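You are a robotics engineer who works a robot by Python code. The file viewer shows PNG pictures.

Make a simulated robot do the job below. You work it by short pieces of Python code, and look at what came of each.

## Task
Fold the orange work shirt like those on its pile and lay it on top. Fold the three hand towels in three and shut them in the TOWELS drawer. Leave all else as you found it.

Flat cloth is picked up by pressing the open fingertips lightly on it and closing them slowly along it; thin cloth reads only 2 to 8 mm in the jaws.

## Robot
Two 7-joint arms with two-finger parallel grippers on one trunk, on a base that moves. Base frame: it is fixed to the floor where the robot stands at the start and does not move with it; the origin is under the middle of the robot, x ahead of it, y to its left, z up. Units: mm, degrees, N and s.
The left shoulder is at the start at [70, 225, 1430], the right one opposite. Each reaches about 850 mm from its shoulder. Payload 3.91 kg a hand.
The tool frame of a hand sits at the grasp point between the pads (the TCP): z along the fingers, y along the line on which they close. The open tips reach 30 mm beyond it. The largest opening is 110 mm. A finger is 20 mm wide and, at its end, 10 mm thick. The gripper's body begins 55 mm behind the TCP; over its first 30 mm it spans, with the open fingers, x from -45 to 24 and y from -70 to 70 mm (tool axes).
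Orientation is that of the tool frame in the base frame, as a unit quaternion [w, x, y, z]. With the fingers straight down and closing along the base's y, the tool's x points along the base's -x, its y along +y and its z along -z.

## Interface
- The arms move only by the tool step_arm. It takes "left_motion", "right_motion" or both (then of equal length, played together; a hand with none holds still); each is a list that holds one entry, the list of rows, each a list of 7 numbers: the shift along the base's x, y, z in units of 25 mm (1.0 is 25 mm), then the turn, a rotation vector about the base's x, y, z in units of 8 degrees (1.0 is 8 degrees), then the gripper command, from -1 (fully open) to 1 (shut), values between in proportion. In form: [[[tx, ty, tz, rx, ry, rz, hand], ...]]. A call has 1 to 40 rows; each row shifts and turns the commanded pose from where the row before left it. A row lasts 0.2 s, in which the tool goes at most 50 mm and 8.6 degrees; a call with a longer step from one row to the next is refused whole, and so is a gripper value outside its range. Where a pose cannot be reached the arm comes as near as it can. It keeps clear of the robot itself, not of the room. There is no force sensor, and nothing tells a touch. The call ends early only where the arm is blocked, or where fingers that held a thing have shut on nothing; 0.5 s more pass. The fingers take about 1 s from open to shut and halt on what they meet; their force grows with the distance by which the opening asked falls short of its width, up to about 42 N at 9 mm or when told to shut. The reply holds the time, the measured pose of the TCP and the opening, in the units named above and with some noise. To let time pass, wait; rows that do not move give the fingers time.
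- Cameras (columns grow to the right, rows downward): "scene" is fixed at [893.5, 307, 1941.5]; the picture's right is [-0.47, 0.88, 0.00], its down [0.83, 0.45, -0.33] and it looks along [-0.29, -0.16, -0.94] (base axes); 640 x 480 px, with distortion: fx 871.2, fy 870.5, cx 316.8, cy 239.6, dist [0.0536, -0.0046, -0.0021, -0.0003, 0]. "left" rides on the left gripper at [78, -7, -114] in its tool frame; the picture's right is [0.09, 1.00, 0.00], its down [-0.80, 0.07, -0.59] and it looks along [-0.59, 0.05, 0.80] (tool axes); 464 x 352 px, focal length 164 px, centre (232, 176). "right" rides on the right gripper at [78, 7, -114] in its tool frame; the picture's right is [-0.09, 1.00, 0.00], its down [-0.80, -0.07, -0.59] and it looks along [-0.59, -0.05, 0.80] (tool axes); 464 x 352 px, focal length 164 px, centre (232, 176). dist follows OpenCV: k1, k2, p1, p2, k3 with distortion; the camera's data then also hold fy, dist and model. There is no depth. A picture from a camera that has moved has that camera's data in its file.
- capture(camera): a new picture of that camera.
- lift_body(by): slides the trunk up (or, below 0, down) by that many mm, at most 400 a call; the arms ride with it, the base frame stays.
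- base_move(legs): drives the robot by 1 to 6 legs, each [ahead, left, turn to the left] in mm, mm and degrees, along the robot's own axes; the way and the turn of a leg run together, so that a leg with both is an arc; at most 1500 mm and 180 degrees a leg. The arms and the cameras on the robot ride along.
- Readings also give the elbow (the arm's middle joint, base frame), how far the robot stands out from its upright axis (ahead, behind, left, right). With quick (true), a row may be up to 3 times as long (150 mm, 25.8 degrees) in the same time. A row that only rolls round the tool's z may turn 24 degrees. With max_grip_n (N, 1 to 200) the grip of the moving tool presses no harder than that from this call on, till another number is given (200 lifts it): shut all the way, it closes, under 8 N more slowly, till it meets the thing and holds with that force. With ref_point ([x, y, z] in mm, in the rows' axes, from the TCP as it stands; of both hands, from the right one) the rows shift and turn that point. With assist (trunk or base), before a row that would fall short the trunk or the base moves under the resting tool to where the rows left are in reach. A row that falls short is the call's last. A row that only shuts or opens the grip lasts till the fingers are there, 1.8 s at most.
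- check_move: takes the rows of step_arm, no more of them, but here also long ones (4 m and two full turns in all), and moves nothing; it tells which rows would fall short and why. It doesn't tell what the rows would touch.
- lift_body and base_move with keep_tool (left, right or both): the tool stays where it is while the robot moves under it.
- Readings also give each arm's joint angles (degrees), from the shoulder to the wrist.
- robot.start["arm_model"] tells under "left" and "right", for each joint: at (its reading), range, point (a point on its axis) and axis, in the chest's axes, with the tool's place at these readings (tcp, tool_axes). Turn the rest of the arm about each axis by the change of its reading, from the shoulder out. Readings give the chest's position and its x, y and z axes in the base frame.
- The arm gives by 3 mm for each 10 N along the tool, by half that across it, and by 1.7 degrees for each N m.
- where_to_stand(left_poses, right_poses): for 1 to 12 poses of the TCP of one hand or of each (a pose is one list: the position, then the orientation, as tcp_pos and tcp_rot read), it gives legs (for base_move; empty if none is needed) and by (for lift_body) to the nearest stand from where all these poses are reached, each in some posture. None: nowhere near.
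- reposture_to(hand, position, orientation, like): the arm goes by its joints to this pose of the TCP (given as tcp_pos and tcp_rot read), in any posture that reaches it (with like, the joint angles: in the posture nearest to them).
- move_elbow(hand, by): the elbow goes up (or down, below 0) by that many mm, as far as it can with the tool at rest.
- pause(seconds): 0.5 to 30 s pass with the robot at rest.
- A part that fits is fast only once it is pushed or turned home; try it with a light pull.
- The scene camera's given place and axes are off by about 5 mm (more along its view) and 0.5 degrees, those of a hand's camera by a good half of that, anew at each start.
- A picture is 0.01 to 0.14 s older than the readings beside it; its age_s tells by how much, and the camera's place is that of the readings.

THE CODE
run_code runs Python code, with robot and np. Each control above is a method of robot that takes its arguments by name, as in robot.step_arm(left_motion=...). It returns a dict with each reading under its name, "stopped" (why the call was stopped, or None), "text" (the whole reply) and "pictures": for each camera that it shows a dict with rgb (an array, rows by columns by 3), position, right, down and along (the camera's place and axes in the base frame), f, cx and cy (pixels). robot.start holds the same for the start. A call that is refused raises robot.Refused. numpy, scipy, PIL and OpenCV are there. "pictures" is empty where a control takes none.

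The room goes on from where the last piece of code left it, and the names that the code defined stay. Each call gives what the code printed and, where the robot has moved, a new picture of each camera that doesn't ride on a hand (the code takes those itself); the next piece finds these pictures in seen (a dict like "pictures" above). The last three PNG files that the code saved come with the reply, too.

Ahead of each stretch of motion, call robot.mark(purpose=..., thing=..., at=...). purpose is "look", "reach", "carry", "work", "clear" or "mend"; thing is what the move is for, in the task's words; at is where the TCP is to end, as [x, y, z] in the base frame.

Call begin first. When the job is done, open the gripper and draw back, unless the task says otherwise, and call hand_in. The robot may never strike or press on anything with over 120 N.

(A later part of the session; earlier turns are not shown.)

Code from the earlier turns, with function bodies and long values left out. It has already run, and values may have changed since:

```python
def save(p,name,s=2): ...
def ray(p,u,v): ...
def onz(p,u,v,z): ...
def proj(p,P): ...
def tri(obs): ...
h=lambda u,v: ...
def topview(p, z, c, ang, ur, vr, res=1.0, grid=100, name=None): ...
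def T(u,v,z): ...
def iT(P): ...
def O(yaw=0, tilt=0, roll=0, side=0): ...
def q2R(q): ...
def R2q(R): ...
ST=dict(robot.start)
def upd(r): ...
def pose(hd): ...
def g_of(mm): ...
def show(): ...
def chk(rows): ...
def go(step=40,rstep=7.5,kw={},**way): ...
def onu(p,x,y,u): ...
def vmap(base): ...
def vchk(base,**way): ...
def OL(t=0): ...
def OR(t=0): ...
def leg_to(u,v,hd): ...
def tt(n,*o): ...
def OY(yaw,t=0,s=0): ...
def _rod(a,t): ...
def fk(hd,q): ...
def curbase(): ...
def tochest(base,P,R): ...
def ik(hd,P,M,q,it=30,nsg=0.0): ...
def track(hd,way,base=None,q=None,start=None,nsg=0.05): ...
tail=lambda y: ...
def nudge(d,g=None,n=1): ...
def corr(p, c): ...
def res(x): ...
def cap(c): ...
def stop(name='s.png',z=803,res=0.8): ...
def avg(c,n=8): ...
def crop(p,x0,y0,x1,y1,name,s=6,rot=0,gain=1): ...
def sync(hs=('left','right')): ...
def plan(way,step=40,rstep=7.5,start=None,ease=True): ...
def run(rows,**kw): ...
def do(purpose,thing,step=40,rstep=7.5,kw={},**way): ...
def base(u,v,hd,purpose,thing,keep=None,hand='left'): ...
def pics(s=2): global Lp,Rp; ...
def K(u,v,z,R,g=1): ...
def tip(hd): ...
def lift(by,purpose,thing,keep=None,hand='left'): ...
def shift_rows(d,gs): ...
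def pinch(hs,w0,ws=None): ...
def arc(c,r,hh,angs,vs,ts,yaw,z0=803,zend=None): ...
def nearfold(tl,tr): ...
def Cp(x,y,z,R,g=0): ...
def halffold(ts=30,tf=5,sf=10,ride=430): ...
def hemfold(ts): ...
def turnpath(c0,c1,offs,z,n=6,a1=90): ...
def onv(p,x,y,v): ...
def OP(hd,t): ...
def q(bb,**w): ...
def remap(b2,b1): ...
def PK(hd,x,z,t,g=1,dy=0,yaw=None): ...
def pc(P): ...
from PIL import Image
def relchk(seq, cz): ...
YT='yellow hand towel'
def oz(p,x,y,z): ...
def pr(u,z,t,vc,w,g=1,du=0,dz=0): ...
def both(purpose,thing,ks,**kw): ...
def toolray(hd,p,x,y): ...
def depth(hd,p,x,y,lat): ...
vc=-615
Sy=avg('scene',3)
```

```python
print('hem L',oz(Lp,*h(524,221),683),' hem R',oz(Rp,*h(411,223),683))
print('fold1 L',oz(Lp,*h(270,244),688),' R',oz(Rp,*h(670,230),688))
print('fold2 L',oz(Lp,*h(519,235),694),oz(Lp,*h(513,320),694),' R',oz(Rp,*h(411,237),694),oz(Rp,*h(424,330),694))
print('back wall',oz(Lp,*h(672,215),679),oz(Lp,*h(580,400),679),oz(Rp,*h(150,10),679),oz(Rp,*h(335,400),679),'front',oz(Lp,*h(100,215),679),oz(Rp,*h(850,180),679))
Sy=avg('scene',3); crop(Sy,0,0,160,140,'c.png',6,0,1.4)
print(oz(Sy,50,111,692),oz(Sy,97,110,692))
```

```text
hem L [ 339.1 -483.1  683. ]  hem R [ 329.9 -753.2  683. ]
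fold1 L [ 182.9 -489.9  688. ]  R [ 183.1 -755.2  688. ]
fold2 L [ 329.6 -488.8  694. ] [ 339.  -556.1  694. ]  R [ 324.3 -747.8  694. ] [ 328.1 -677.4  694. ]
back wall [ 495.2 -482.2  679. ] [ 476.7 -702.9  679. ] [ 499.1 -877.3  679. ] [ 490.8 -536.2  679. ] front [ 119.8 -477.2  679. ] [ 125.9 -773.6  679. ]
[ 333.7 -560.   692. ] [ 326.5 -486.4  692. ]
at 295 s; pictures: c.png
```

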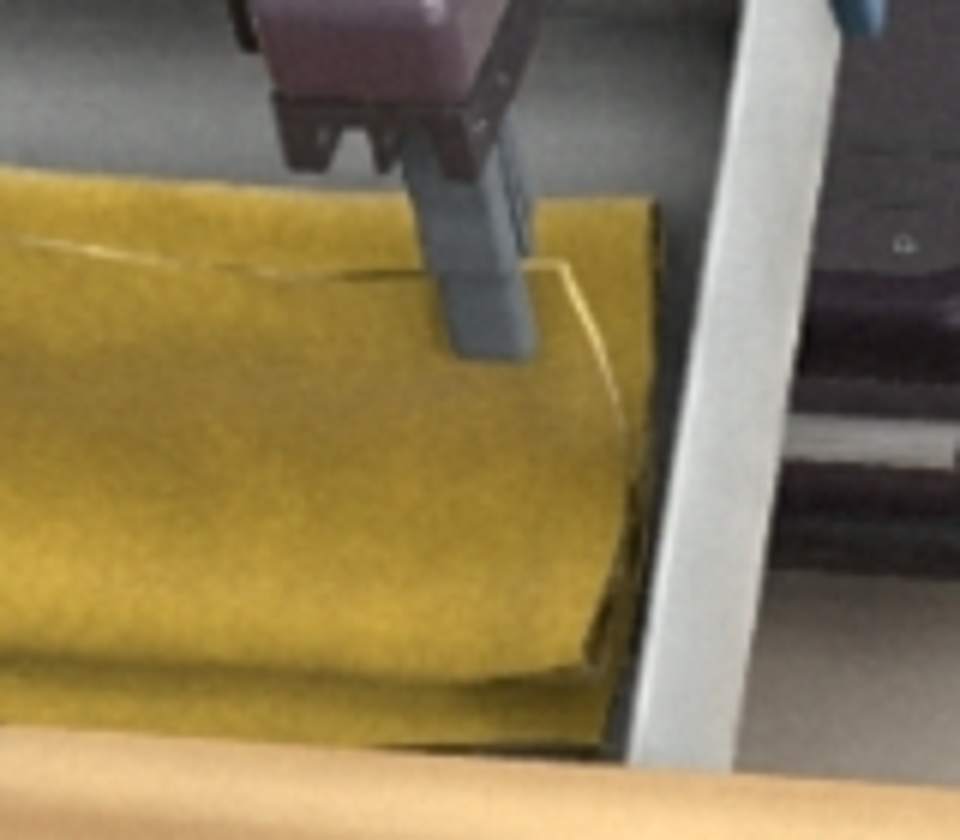

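```python
ok=both('work',YT,[pr(228,711,17,vc,112,dz=2,du=-4)],step=12,rstep=6)
if ok:
    ok=both('clear',YT,[pr(227,712,17,vc,112,g_of(30),dz=2,du=-4),pr(212,740,22,vc,112,g_of(40),du=-2),pr(215,830,35,vc,112,g_of(55))],step=18,rstep=6)
pics()
```

```text
left uvz [ 214.8 -503.2  741.8] z-axis [ 0.29 -0.   -0.96] y-axis [0.96 0.   0.29] open 2.6 J [5.1, 1.4, -27.0, 78.1, 10.4, -66.2, -72.7] elbow [-166.  -359.5  994. ]
right uvz [ 223.1 -726.8  738.3] z-axis [ 0.29 -0.   -0.96] y-axis [-0.96 -0.   -0.29] open 3.0 J [1.7, -6.5, -9.9, 79.0, 20.0, -63.2, -100.2] elbow [-182.  -770.5  994. ]
t 296.4 base uv [-280.8 -585.3] head 0.3 chest z 1291.0 stopped None
left uvz [ 197.  -503.   855.4] z-axis [ 0.57  0.   -0.82] y-axis [0.82 0.   0.57] open 54.5 J [1.7, 17.7, -43.8, 104.8, 29.4, -66.2, -71.8] elbow [-188.3 -280.3 1001. ]
right uvz [ 197.4 -727.1  855.1] z-axis [ 0.57  0.   -0.82] y-axis [-0.82  0.   -0.57] open 54.8 J [-13.3, -1.5, -17.6, 108.8, 27.9, -58.7, -103.6] elbow [-261.6 -793.8  995. ]
t 298.5 base uv [-280.8 -585.3] head 0.3 chest z 1290.8 stopped None
at 298 s; pictures: scene, l.png, r.png
```

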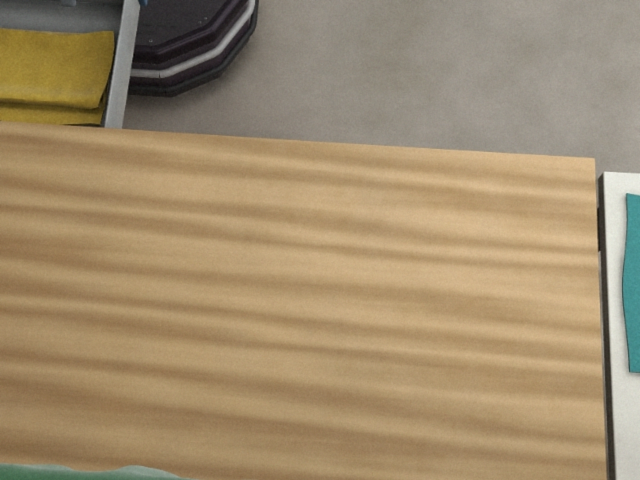

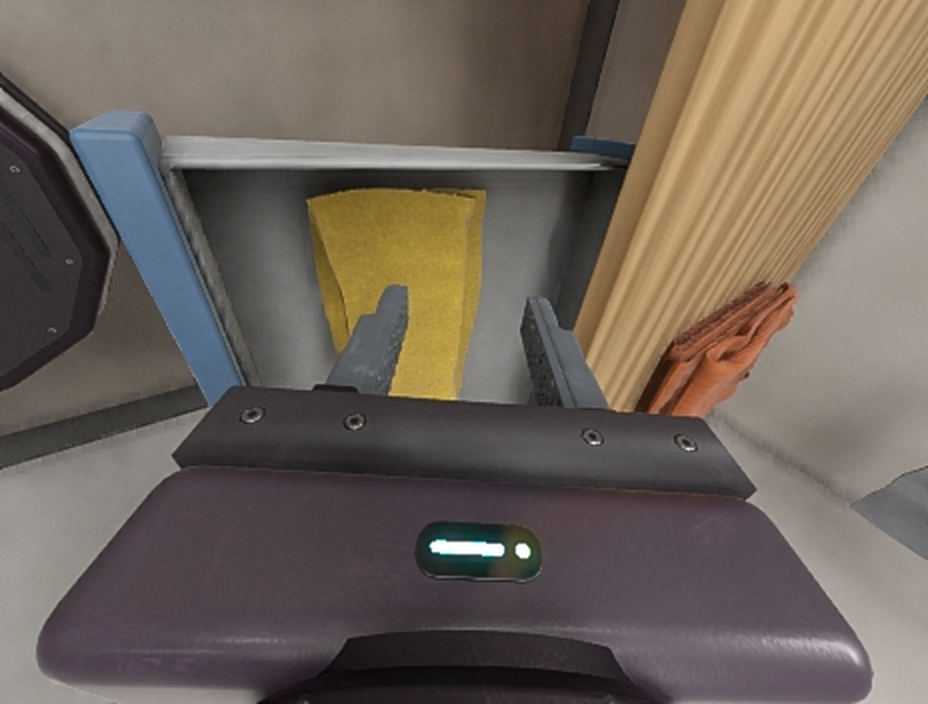

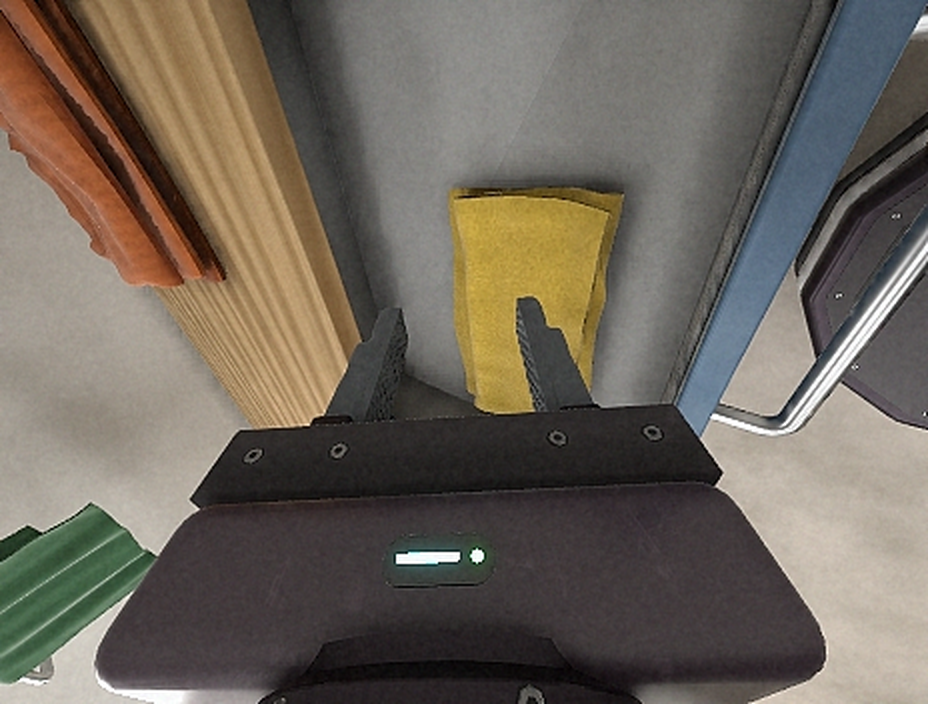

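```python
Ly=avg('left',5); Ry=avg('right',5); Sy=avg('scene',4)
print('top hem L',oz(Ly,*h(309,200),693),oz(Ly,*h(343,290),693),' R',oz(Ry,*h(611,211),693),oz(Ry,*h(590,320),693))
print('fold2 L',oz(Ly,*h(474,198),693),' R',oz(Ry,*h(455,199),693))
tt('top hem L',(Ly,309,200),(Sy,228,62))
tt('fold2 L',(Ly,474,198),(Sy,196,216))
im=np.hstack([Ly['rgb'][80:210,140:260],Ry['rgb'][80:210,210:330]])
Image.fromarray(im.astype(np.uint8)).resize((1440,780),Image.BICUBIC).save('c.png')
print(ST['stands out'])
def relchk2(seq,cz):
    # seq: (aheadL, latL, zL, aheadR, latR, zR, t)
    bu,bv,hd,cz0=curbase()
    return q(None,left=[K(bu+s[0],bv+s[1],s[2]-cz+cz0,OY(-90,s[6])) for s in seq],right=[K(bu+s[3],bv+s[4],s[5]-cz+cz0,OY(90,s[6])) for s in seq])
for bu_,cz in [(105,1290),(105,1220),(105,1150),(105,1100)]:
  for t_ in [120,128]:
    bv_=-715
    print(bu_,cz,t_,relchk2([(560,80,cz-300,560,-150,cz-300,75),(845-bu_,-709-bv_,1093,845-bu_,-912-bv_,1085,t_),(916-bu_,-709-bv_,1146,916-bu_,-912-bv_,1139,t_),(800-bu_,-709-bv_,1210,800-bu_,-912-bv_,1210,105)],cz))
```

```text
top hem L [ 180.3 -483.1  693. ] [ 194.1 -551.7  693. ]  R [ 184.4 -744.8  693. ] [ 186.6 -657.9  693. ]
fold2 L [ 318.5 -487.2  693. ]  R [ 316.7 -746.6  693. ]
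top hem L [ 180.6 -482.1  690.4] [1.5, 1.5]
fold2 L [ 321.1 -487.4  689.4] [0.7, 0.7]
[530.0, 260.0, 380.0, 280.0]
105 1290 120 OK
105 1290 128 [('left', '2, 3', "the arm would meet the robot's body", '20.0')]
105 1220 120 OK
105 1220 128 OK
105 1150 120 OK
105 1150 128 OK
105 1100 120 OK
105 1100 128 OK
at 298 s; pictures: scene, c.png
```

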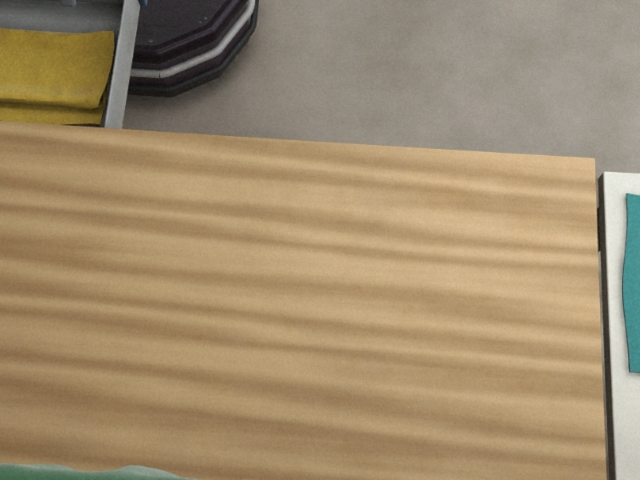

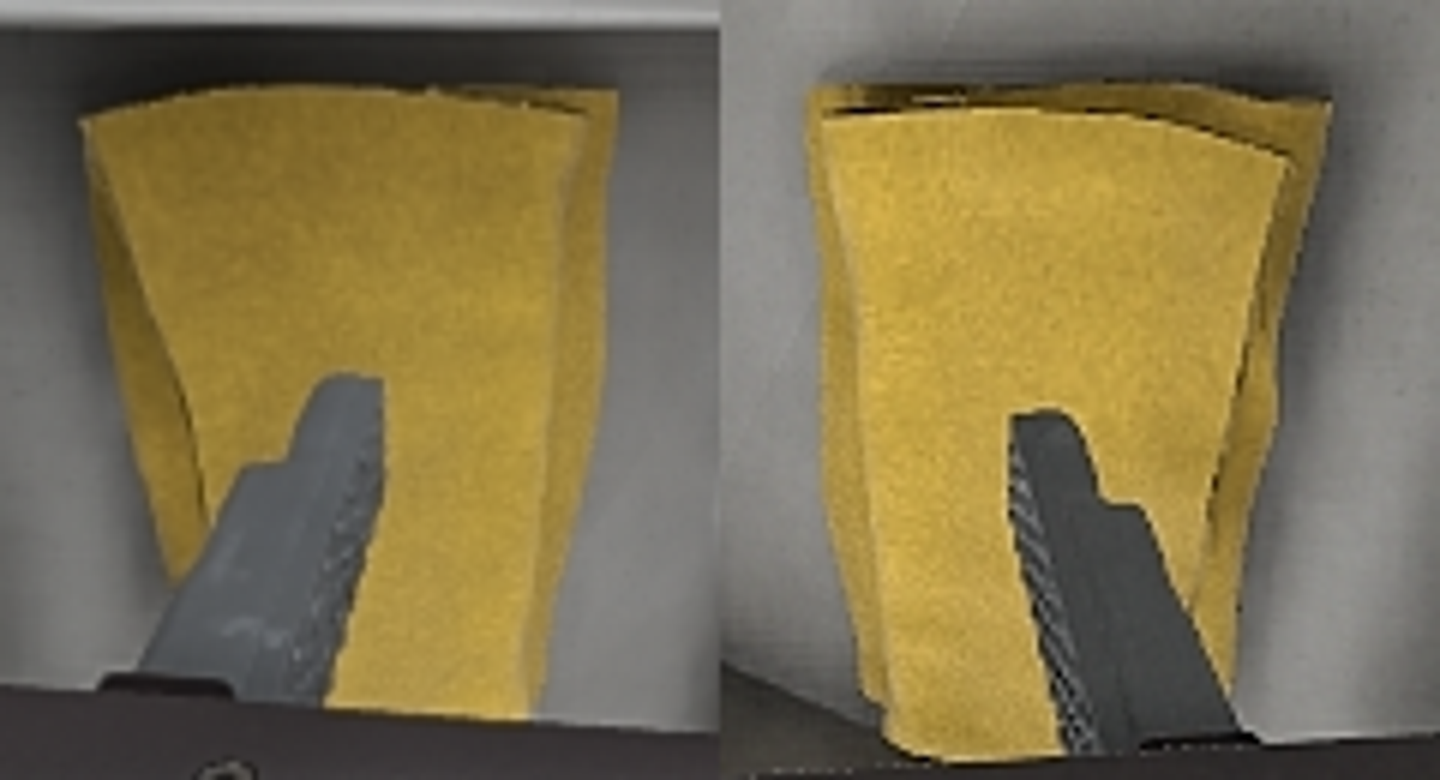

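```python
GT='grey hand towel'
bu,bv,_,cz0=curbase()
ok=do('reach',GT,step=45,left=[K(290,-525,980,OY(-90,70),g_of(64)),K(bu+735,bv+6,1093+70,OY(-90,128),g_of(70))],
      right=[K(290,-745,980,OY(90,70),g_of(64)),K(bu+735,bv-197,1088+70,OY(90,128),g_of(70))])
if ok:
    lift(-70,'reach',GT)
print(ST['stands out'])
pics()
```

```text
left uvz [ 430.6 -579.6 1144.1] z-axis [ 0.79 -0.    0.61] y-axis [-0.61 -0.    0.79] open 69.6 J [43.9, -7.4, -59.1, 41.8, 64.5, 17.8, -55.0] elbow [   1.6 -413.5 1086. ]
right uvz [ 430.7 -782.9 1139.9] z-axis [ 0.79 -0.    0.62] y-axis [ 0.62  0.   -0.79] open 69.6 J [21.7, 1.6, -8.2, 72.6, 10.0, 33.8, -85.1] elbow [ -81.8 -813.7 1020. ]
t 302.4 base uv [-280.8 -585.3] head 0.3 chest z 1291.4 stopped None
left uvz [ 430.5 -579.4 1075.1] z-axis [ 0.79 -0.    0.61] y-axis [-0.61 -0.01  0.79] open 69.6 J [44.2, -7.2, -59.7, 41.8, 64.8, 17.2, -54.8] elbow [   2.  -412.6 1017. ]
right uvz [ 430.1 -782.9 1070.4] z-axis [ 0.79 -0.    0.62] y-axis [ 0.62  0.   -0.79] open 69.6 J [21.6, 1.4, -7.7, 72.9, 9.4, 33.7, -85.6] elbow [ -82.3 -812.3  950. ]
t 303.9 base uv [-280.8 -585.3] head 0.3 chest z 1221.1 stopped None
[760.0, 260.0, 290.0, 300.0]
at 304 s; pictures: scene, l.png, r.png
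```

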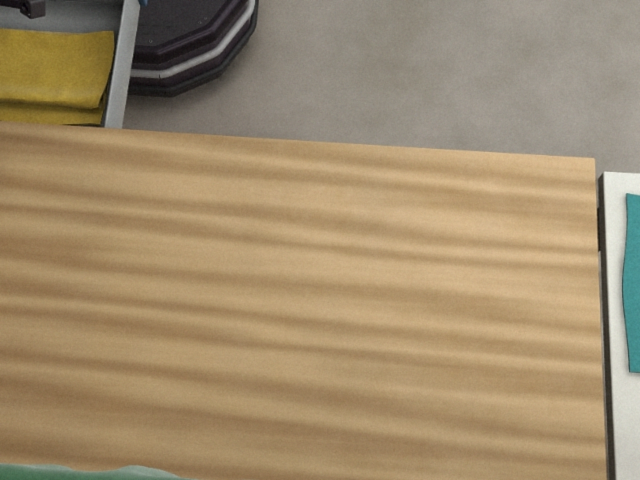

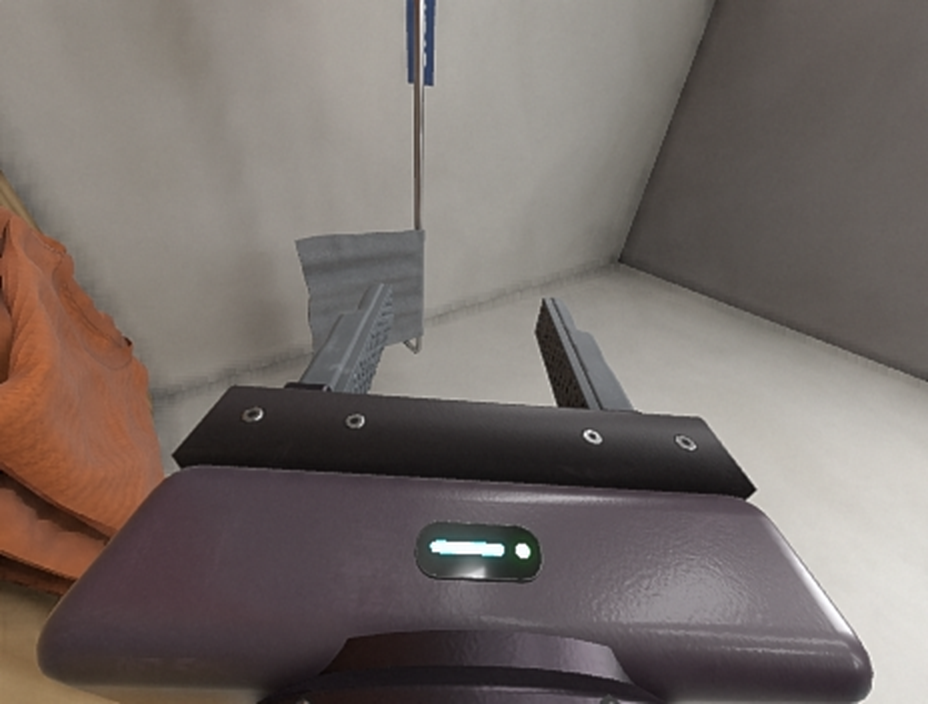

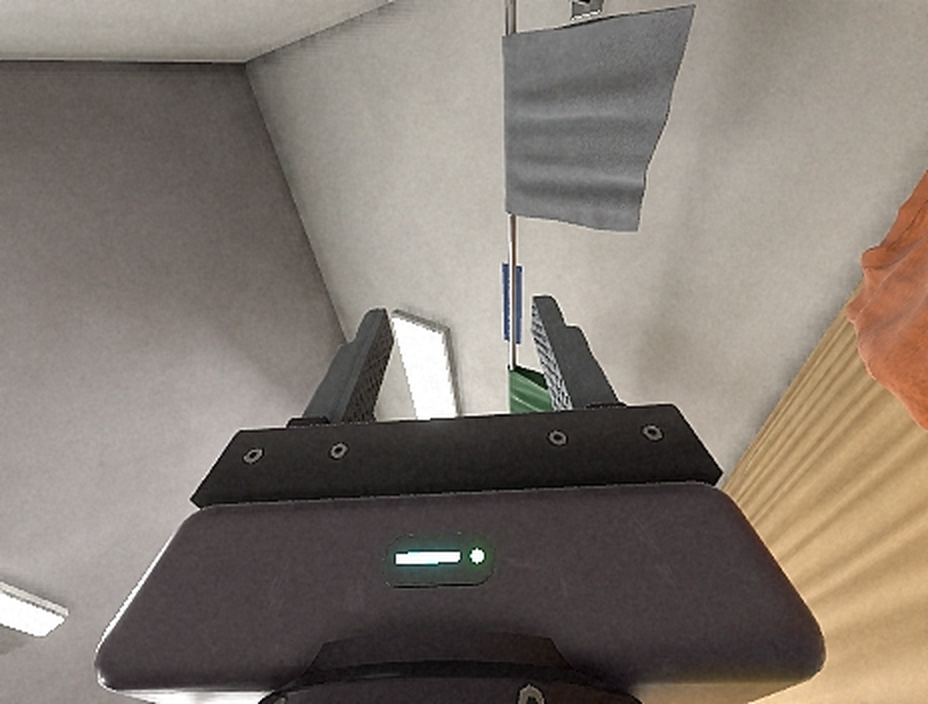

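```python
Lp1,Rp1=Lp,Rp
tt('G left bottom',(Lp,295,240),(Rp,637,231))
c1=oz(Sy,203,106,270); print('column foot front, base was at u=138.2:',c1, 'offset',c1[0]-138.2)
if c1[0]-138.2<-55:
    base(100,-714,0,'reach',GT)
    pics()
```

```text
G left bottom [ 915.7 -690.1 1117.9] [2.9, 2.9]
column foot front, base was at u=138.2: [  92.7 -397.4  270. ] offset -45.499999999999986
at 304 s; pictures: none, as the robot has not moved
```

```python
res={}
for t_ in [128,125,122]:
    res[t_]=q((88,-714,0,1221),left=[K(917,-709,1147,OY(-90,t_))],right=[K(917,-912,1140,OY(90,t_))]); print(t_,res[t_])
if 'OK' in res.values():
    base(88,-714,0,'reach',GT)
    pics()
```

```text
128 [('left', '1', 'joint 3 at its end (1 is at the shoulder)', '23.0')]
125 OK
122 OK
left uvz [ 800.4 -717.9 1074. ] z-axis [ 0.79 -0.01  0.61] y-axis [-0.61  0.    0.79] open 69.6 J [44.2, -7.4, -59.6, 41.5, 64.8, 17.3, -54.6] elbow [ 372.  -548.2 1017. ]
right uvz [ 798.7 -921.2 1069. ] z-axis [ 0.79 -0.01  0.62] y-axis [ 0.62 -0.   -0.79] open 69.6 J [21.7, 1.4, -7.7, 72.6, 9.4, 33.8, -85.6] elbow [ 285.3 -945.8  950. ]
t 307.3 base uv [  89.7 -720.3] head -0.3 chest z 1221.1 stopped None
at 307 s; pictures: scene, l.png, r.png
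```

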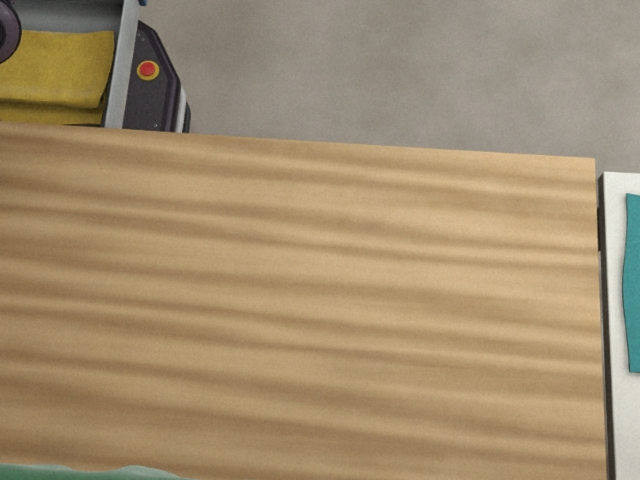

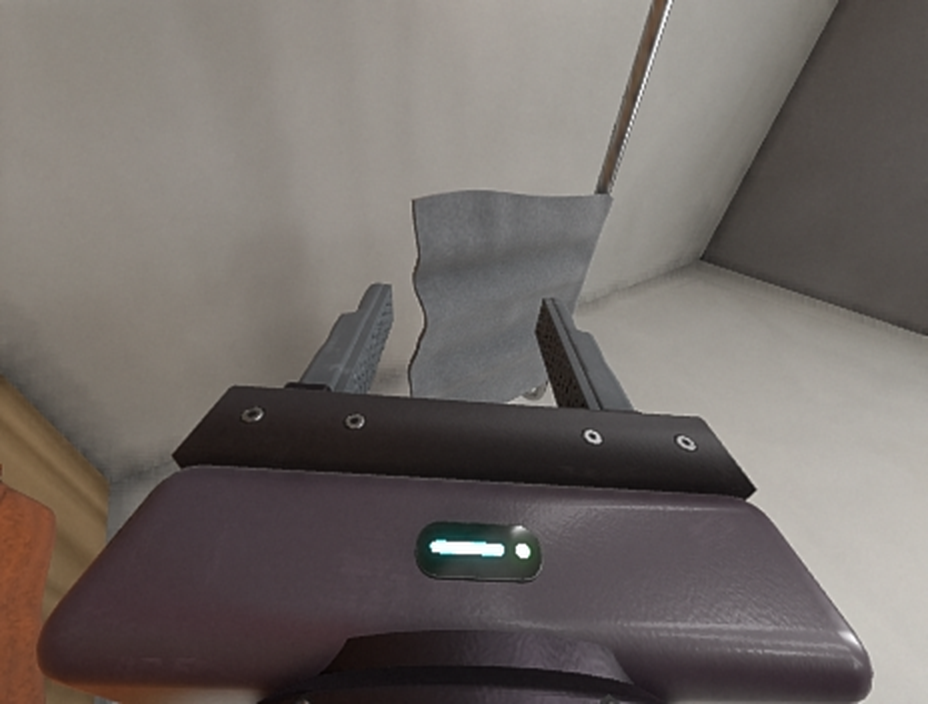

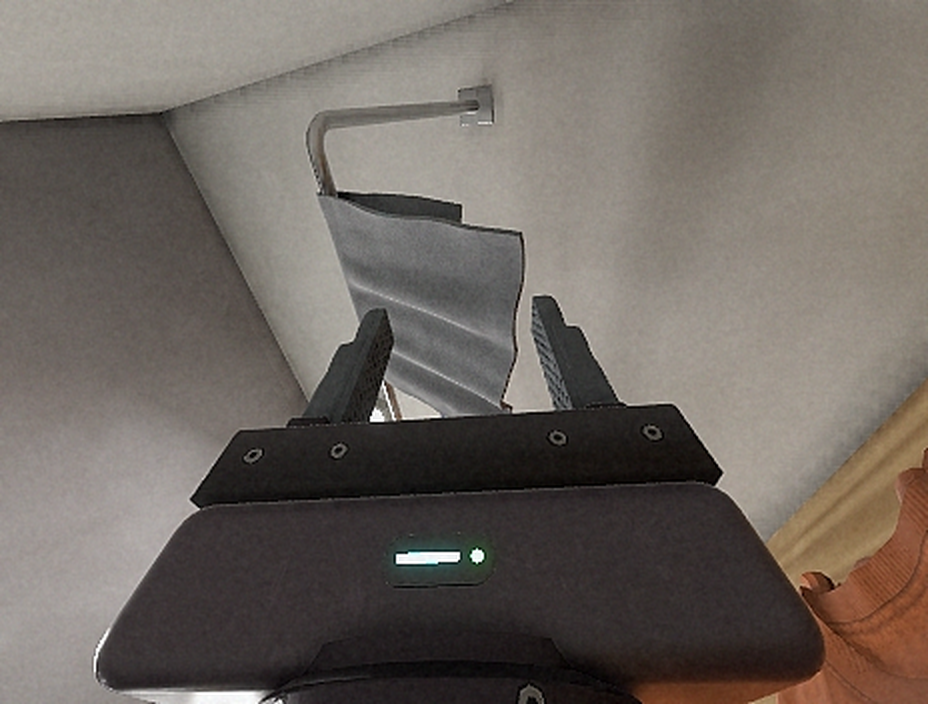

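```python
Lp2,Rp2=Lp,Rp
tt('G left bottom',(Lp2,413,200),(Lp1,295,240),(Rp1,637,231))
tt('G right bottom',(Rp2,523,232),(Rp1,694,5))
for z in [1114,1118]:
    print(z,'L',[oz(Lp2,*h(x,y),z) for x,y in [(413,200),(414,222),(419,255),(414,275)]])
for z in [1105,1109]:
    print(z,'R',[oz(Rp2,*h(x,y),z) for x,y in [(523,232),(525,255),(521,285),(516,320)]])
```

```text
G left bottom [ 915.5 -690.5 1117.7] [0.8, 3.1, 2.8]
G right bottom [ 918.2 -934.3 1106.6] [0.5, 0.5]
1114 L [array([ 909.9, -689.7, 1114. ]), array([ 908.7, -702.8, 1114. ]), array([ 902.2, -722.6, 1114. ]), array([ 908.8, -739.7, 1114. ])]
1118 L [array([ 916.7, -691.5, 1118. ]), array([ 915.5, -705. , 1118. ]), array([ 908.8, -725.5, 1118. ]), array([ 915.6, -743.2, 1118. ])]
1105 R [array([ 916.3, -934.7, 1105. ]), array([ 919.7, -917.7, 1105. ]), array([ 914.7, -896.8, 1105. ]), array([ 907.8, -870.4, 1105. ])]
1109 R [array([ 923.4, -932.3, 1109. ]), array([ 926.9, -914.7, 1109. ]), array([ 921.7, -893. , 1109. ]), array([ 914.6, -865.7, 1109. ])]
at 307 s; pictures: none, as the robot has not moved
```

```python
do('reach',GT,step=25,left=[K(880,-710,1120,OY(-90,125),g_of(70)),K(917,-708,1151,OY(-90,124),g_of(68))],right=[K(887,-917,1109,OY(90,127),g_of(70)),K(924,-916,1139,OY(90,127),g_of(68))])
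pics()
```

```text
left lag [ 1.7 -0.3 -0.1]
right lag [-1.   0.8  0.8]
left uvz [ 893.8 -708.3 1134.1] z-axis [0.83 0.   0.56] y-axis [-0.56 -0.    0.83] open 69.6 J [73.8, -10.6, -135.4, 14.5, 45.8, -50.6, 13.4] elbow [ 436.1 -561.8 1126. ]
right uvz [ 899.  -915.2 1121.7] z-axis [ 0.8 -0.   0.6] y-axis [ 0.6  0.  -0.8] open 69.6 J [44.9, -0.9, -7.2, 46.5, 8.4, 35.5, -84.6] elbow [ 382.1 -935.8 1023. ]
t 311.7 base uv [  89.8 -720.4] head -0.3 chest z 1221.1 stopped None
at 312 s; pictures: scene, l.png, r.png
```

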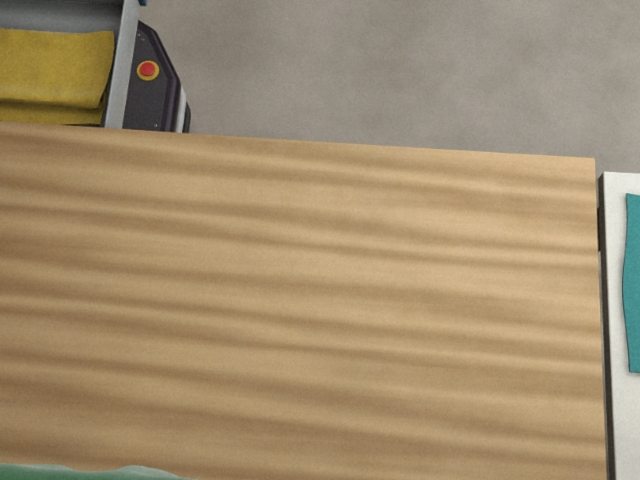

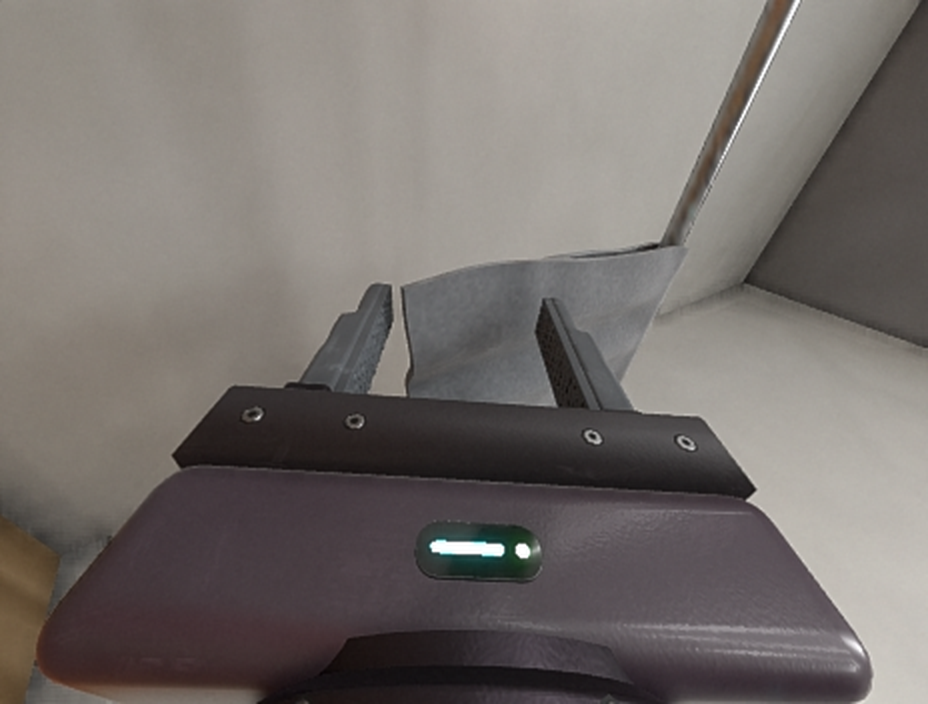

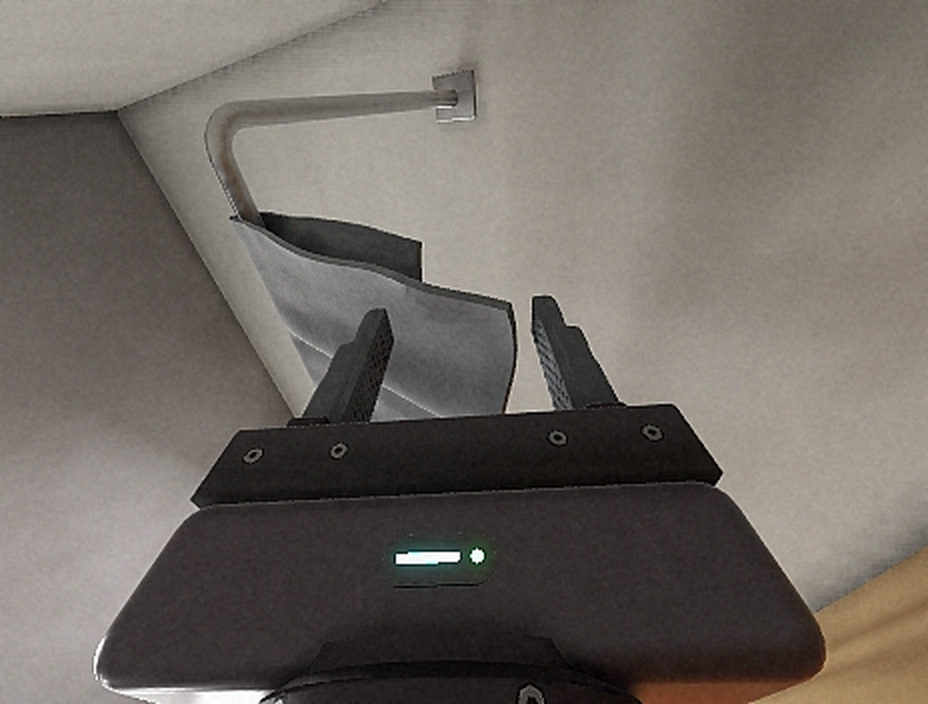

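```python
Lp3,Rp3=Lp,Rp
a1=tt('G left bottom',(Lp3,402,287),(Lp2,413,200),(Lp1,295,240))
a2=tt('G right bottom',(Rp3,511,303),(Rp2,523,232),(Rp1,694,5))
print(tip('left'),tip('right'))
robot.mark(purpose='reach',thing=GT,at=list(map(float,ST['left_tcp_pos'])))
rows=[[0,0,0,0,0,0,g_] for g_ in [g_of(48),g_of(30),g_of(15),1,1]]
r=robot.step_arm(left_motion=[rows],right_motion=[rows]); upd(r); show(); pics()
```

```text
G left bottom [ 923.9 -693.5 1121.7] [1.5, 0.5, 1.0]
G right bottom [ 917.3 -934.2 1106.2] [0.4, 0.5, 0.7]
[ 918.7 -708.3 1150.9] [ 923.  -915.2 1139.7]
left uvz [ 894.  -708.3 1133.6] z-axis [0.83 0.   0.56] y-axis [-0.56 -0.    0.83] open 4.0 J [73.7, -10.7, -135.4, 14.4, 45.7, -50.6, 13.4] elbow [ 436.1 -561.8 1126. ]
right uvz [ 899.4 -915.1 1121.4] z-axis [0.8 0.  0.6] y-axis [ 0.6  0.  -0.8] open 4.0 J [45.1, -0.9, -7.2, 46.1, 8.4, 35.7, -84.5] elbow [ 383.4 -935.3 1024. ]
t 315.5 base uv [  89.8 -720.4] head -0.3 chest z 1221.1 stopped None
at 315 s; pictures: scene, l.png, r.png
```

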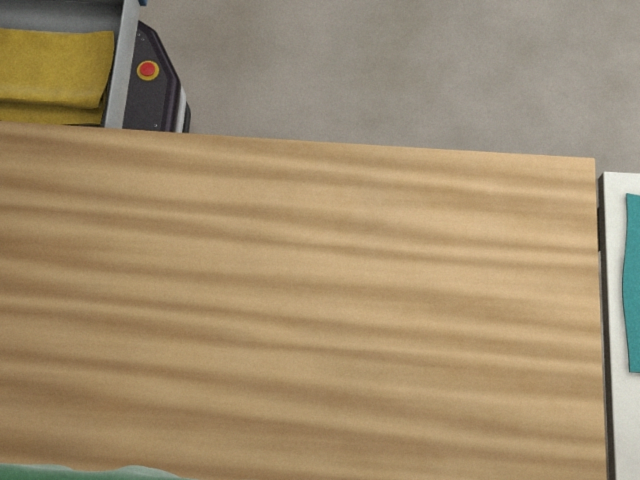

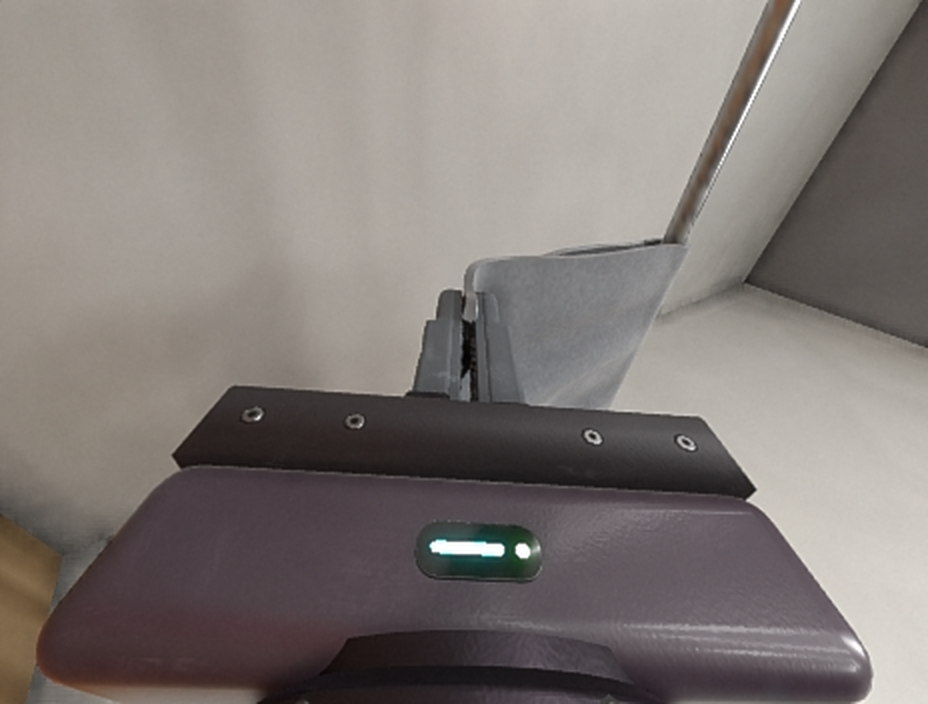

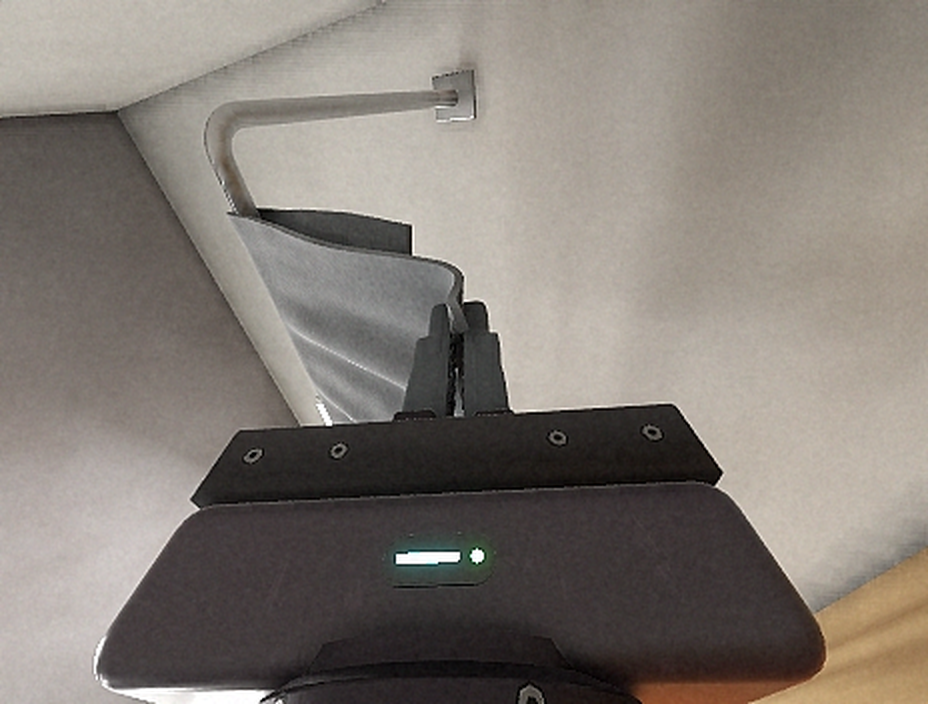

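```python
a_=avg('left',6); b_=avg('right',6)
im=np.hstack([a_['rgb'][115:205,205:265],b_['rgb'][115:205,200:260]]).astype(float)*1.4
Image.fromarray(np.clip(im,0,255).astype(np.uint8)).resize((1200,900),Image.BICUBIC).save('c.png')
```

```text
at 315 s; pictures: c.png
```

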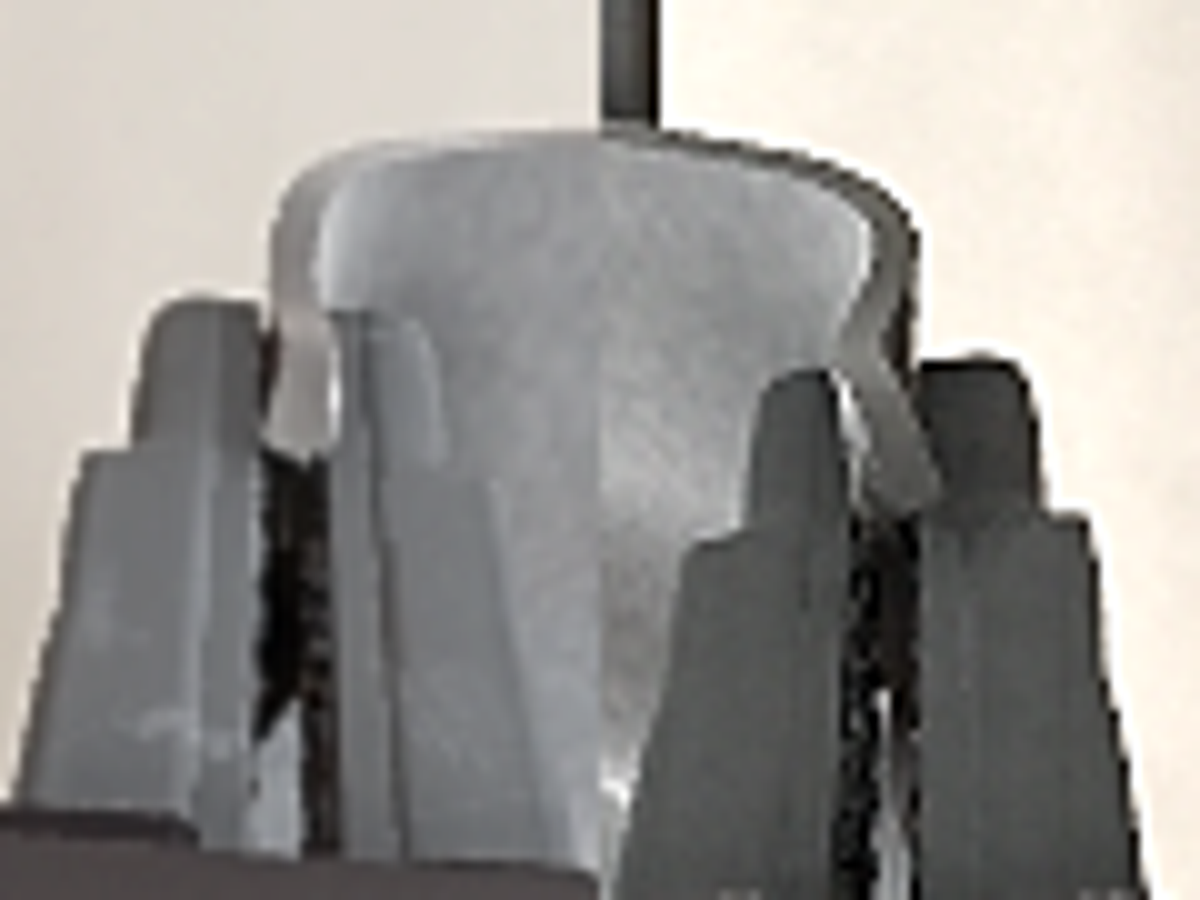

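```python
ok=do('carry',GT,step=30,left=[K(835,-697,1215,OY(-90,110))],right=[K(835,-911,1208,OY(90,110))])
print(ST['stands out'])
if ok and iT(np.array(ST['right_elbow']))[1]>-975:
    ok=do('carry',GT,step=30,left=[K(800,-680,1322,OY(-90,98))],right=[K(800,-898,1316,OY(90,98))])
    print(ST['stands out'])
pics()
```

```text
left lag [-1.2  1.1  1.8]
right lag [-1.5  1.1  1.7]
left uvz [ 805.6 -695.9 1206.5] z-axis [0.94 0.   0.34] y-axis [-0.34 -0.    0.94] open 4.0 J [89.8, 17.8, -113.4, 79.5, 57.1, -59.3, -28.1] elbow [ 451.6 -418.5 1213. ]
right uvz [ 805.3 -909.9 1199.4] z-axis [0.94 0.   0.34] y-axis [ 0.34  0.   -0.94] open 4.0 J [26.7, 2.1, -8.3, 95.9, 7.7, -12.2, -88.4] elbow [ 308.8 -949.9  963. ]
t 317.7 base uv [  89.8 -720.4] head -0.3 chest z 1221.7 stopped None
[750.0, 260.0, 380.0, 290.0]
left lag [-2.2  1.1  1. ]
right lag [-1.   0.9  1.8]
left uvz [ 768.1 -678.9 1318.8] z-axis [ 0.99 -0.    0.14] y-axis [-0.14 -0.    0.99] open 4.0 J [86.1, 29.6, -77.2, 98.9, 14.9, -67.2, -25.0] elbow [ 431.5 -361.1 1207. ]
right uvz [ 769.3 -897.1 1313.6] z-axis [0.99 0.   0.14] y-axis [ 0.14 -0.   -0.99] open 4.0 J [39.6, 0.3, -9.7, 107.1, 11.4, -48.0, -93.1] elbow [ 362.5 -940.2 1003. ]
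t 320.3 base uv [  89.8 -720.4] head -0.3 chest z 1221.3 stopped None
[710.0, 260.0, 430.0, 280.0]
at 321 s; pictures: scene, l.png, r.png
```

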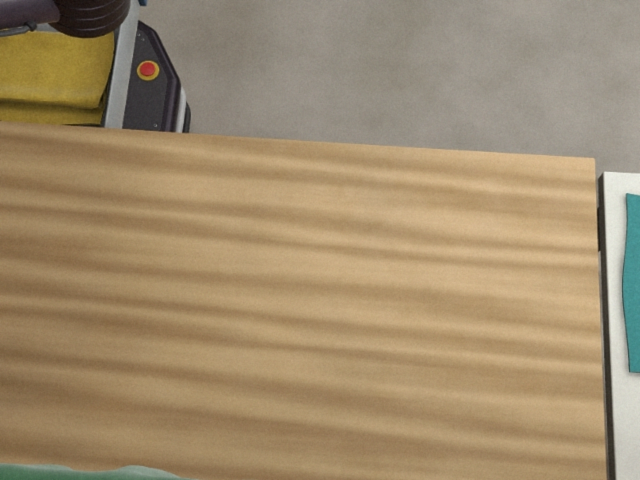

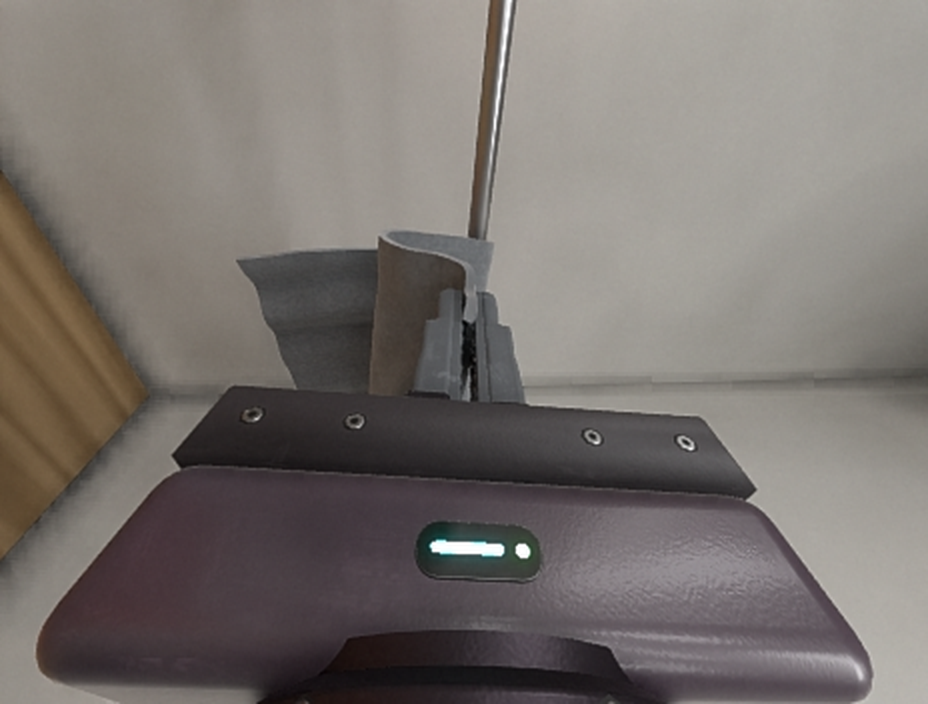

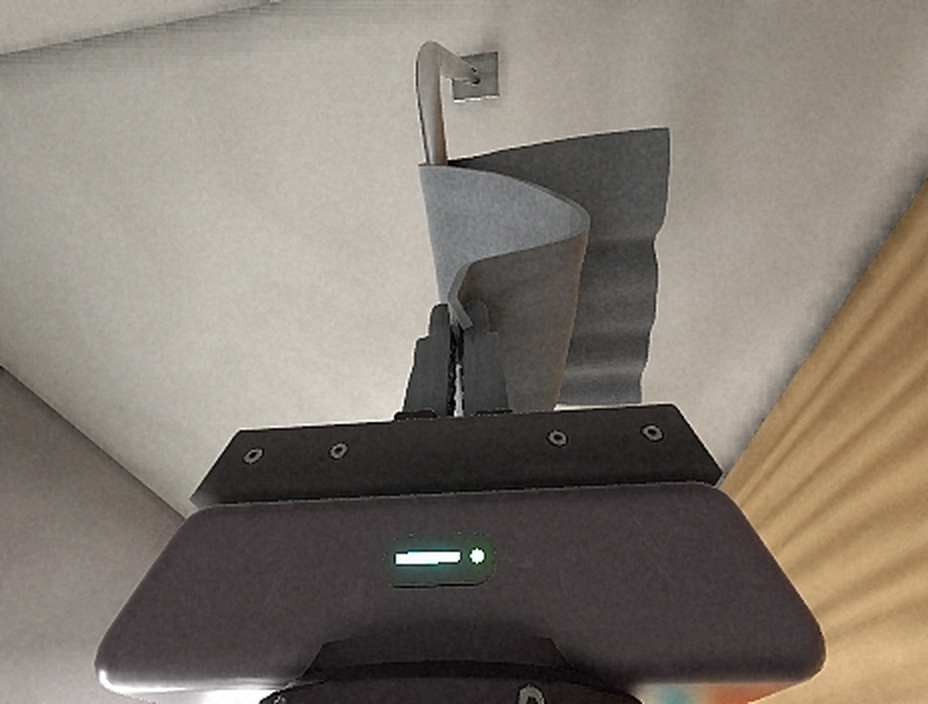

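```python
base(-280,-565,0,'carry',GT)
pics()
```

```text
left uvz [ 399.7 -521.3 1319. ] z-axis [ 0.99 -0.    0.14] y-axis [-0.14 -0.    0.99] open 4.0 J [86.0, 29.6, -77.1, 98.9, 14.8, -67.2, -25.0] elbow [  62.1 -204.8 1207. ]
right uvz [ 401.1 -739.5 1312.7] z-axis [0.99 0.   0.14] y-axis [ 0.14 -0.   -0.99] open 4.0 J [39.5, 0.4, -9.8, 107.1, 11.4, -48.0, -93.1] elbow [  -6.  -784.3 1002. ]
t 323.7 base uv [-279.9 -556. ] head -0.5 chest z 1221.3 stopped None
at 325 s; pictures: scene, l.png, r.png
```

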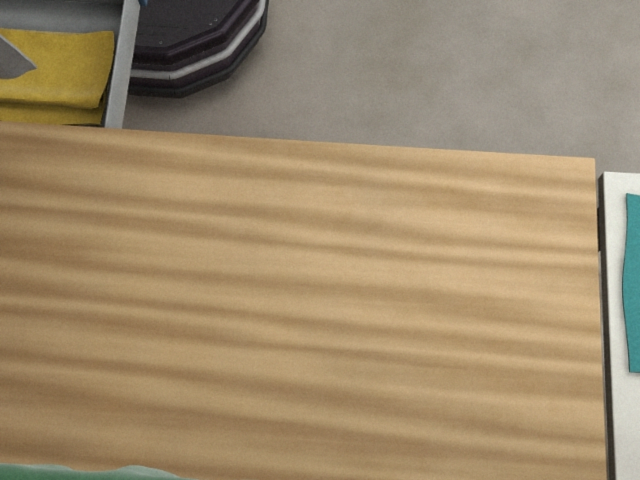

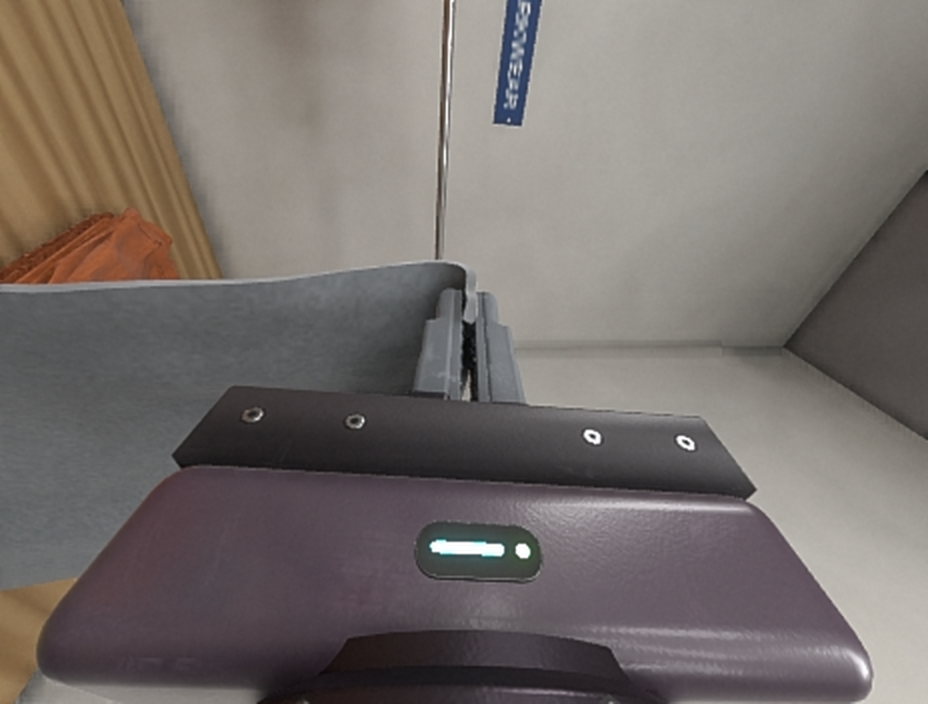

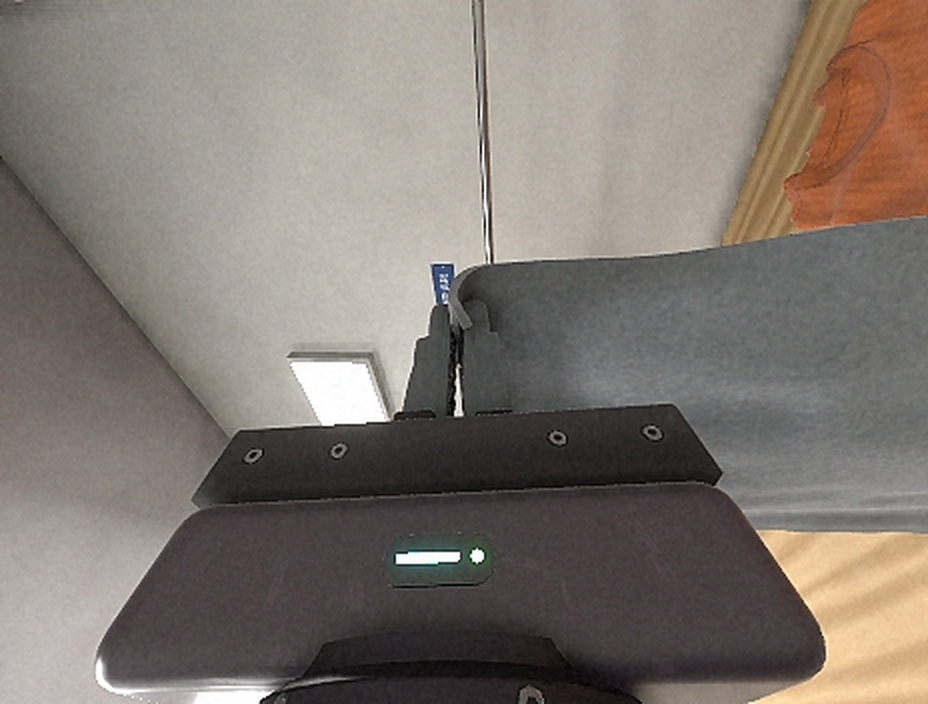

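```python
vc=-617
ok=both('carry',GT,[pr(385,1250,78,-622,110,dz=3),pr(362,1140,54,vc,111,dz=3)],step=22,rstep=6)
robot.pause(seconds=0.6)
pics()
```

```text
left uvz [ 338.8 -506.4 1160.4] z-axis [ 0.81  0.01 -0.59] y-axis [ 0.59 -0.    0.81] open 4.0 J [43.7, 4.0, -26.6, 106.4, -18.6, -95.8, -44.4] elbow [  11.6 -323.6 1017. ]
right uvz [ 337.3 -728.3 1154.5] z-axis [ 0.81  0.01 -0.59] y-axis [-0.59  0.   -0.81] open 4.0 J [34.8, 6.7, -16.9, 113.6, 19.7, -92.9, -91.6] elbow [ -26.3 -814.7  987. ]
t 330.6 base uv [-280. -556.] head -0.5 chest z 1221.3 stopped None
at 333 s; pictures: scene, l.png, r.png
```

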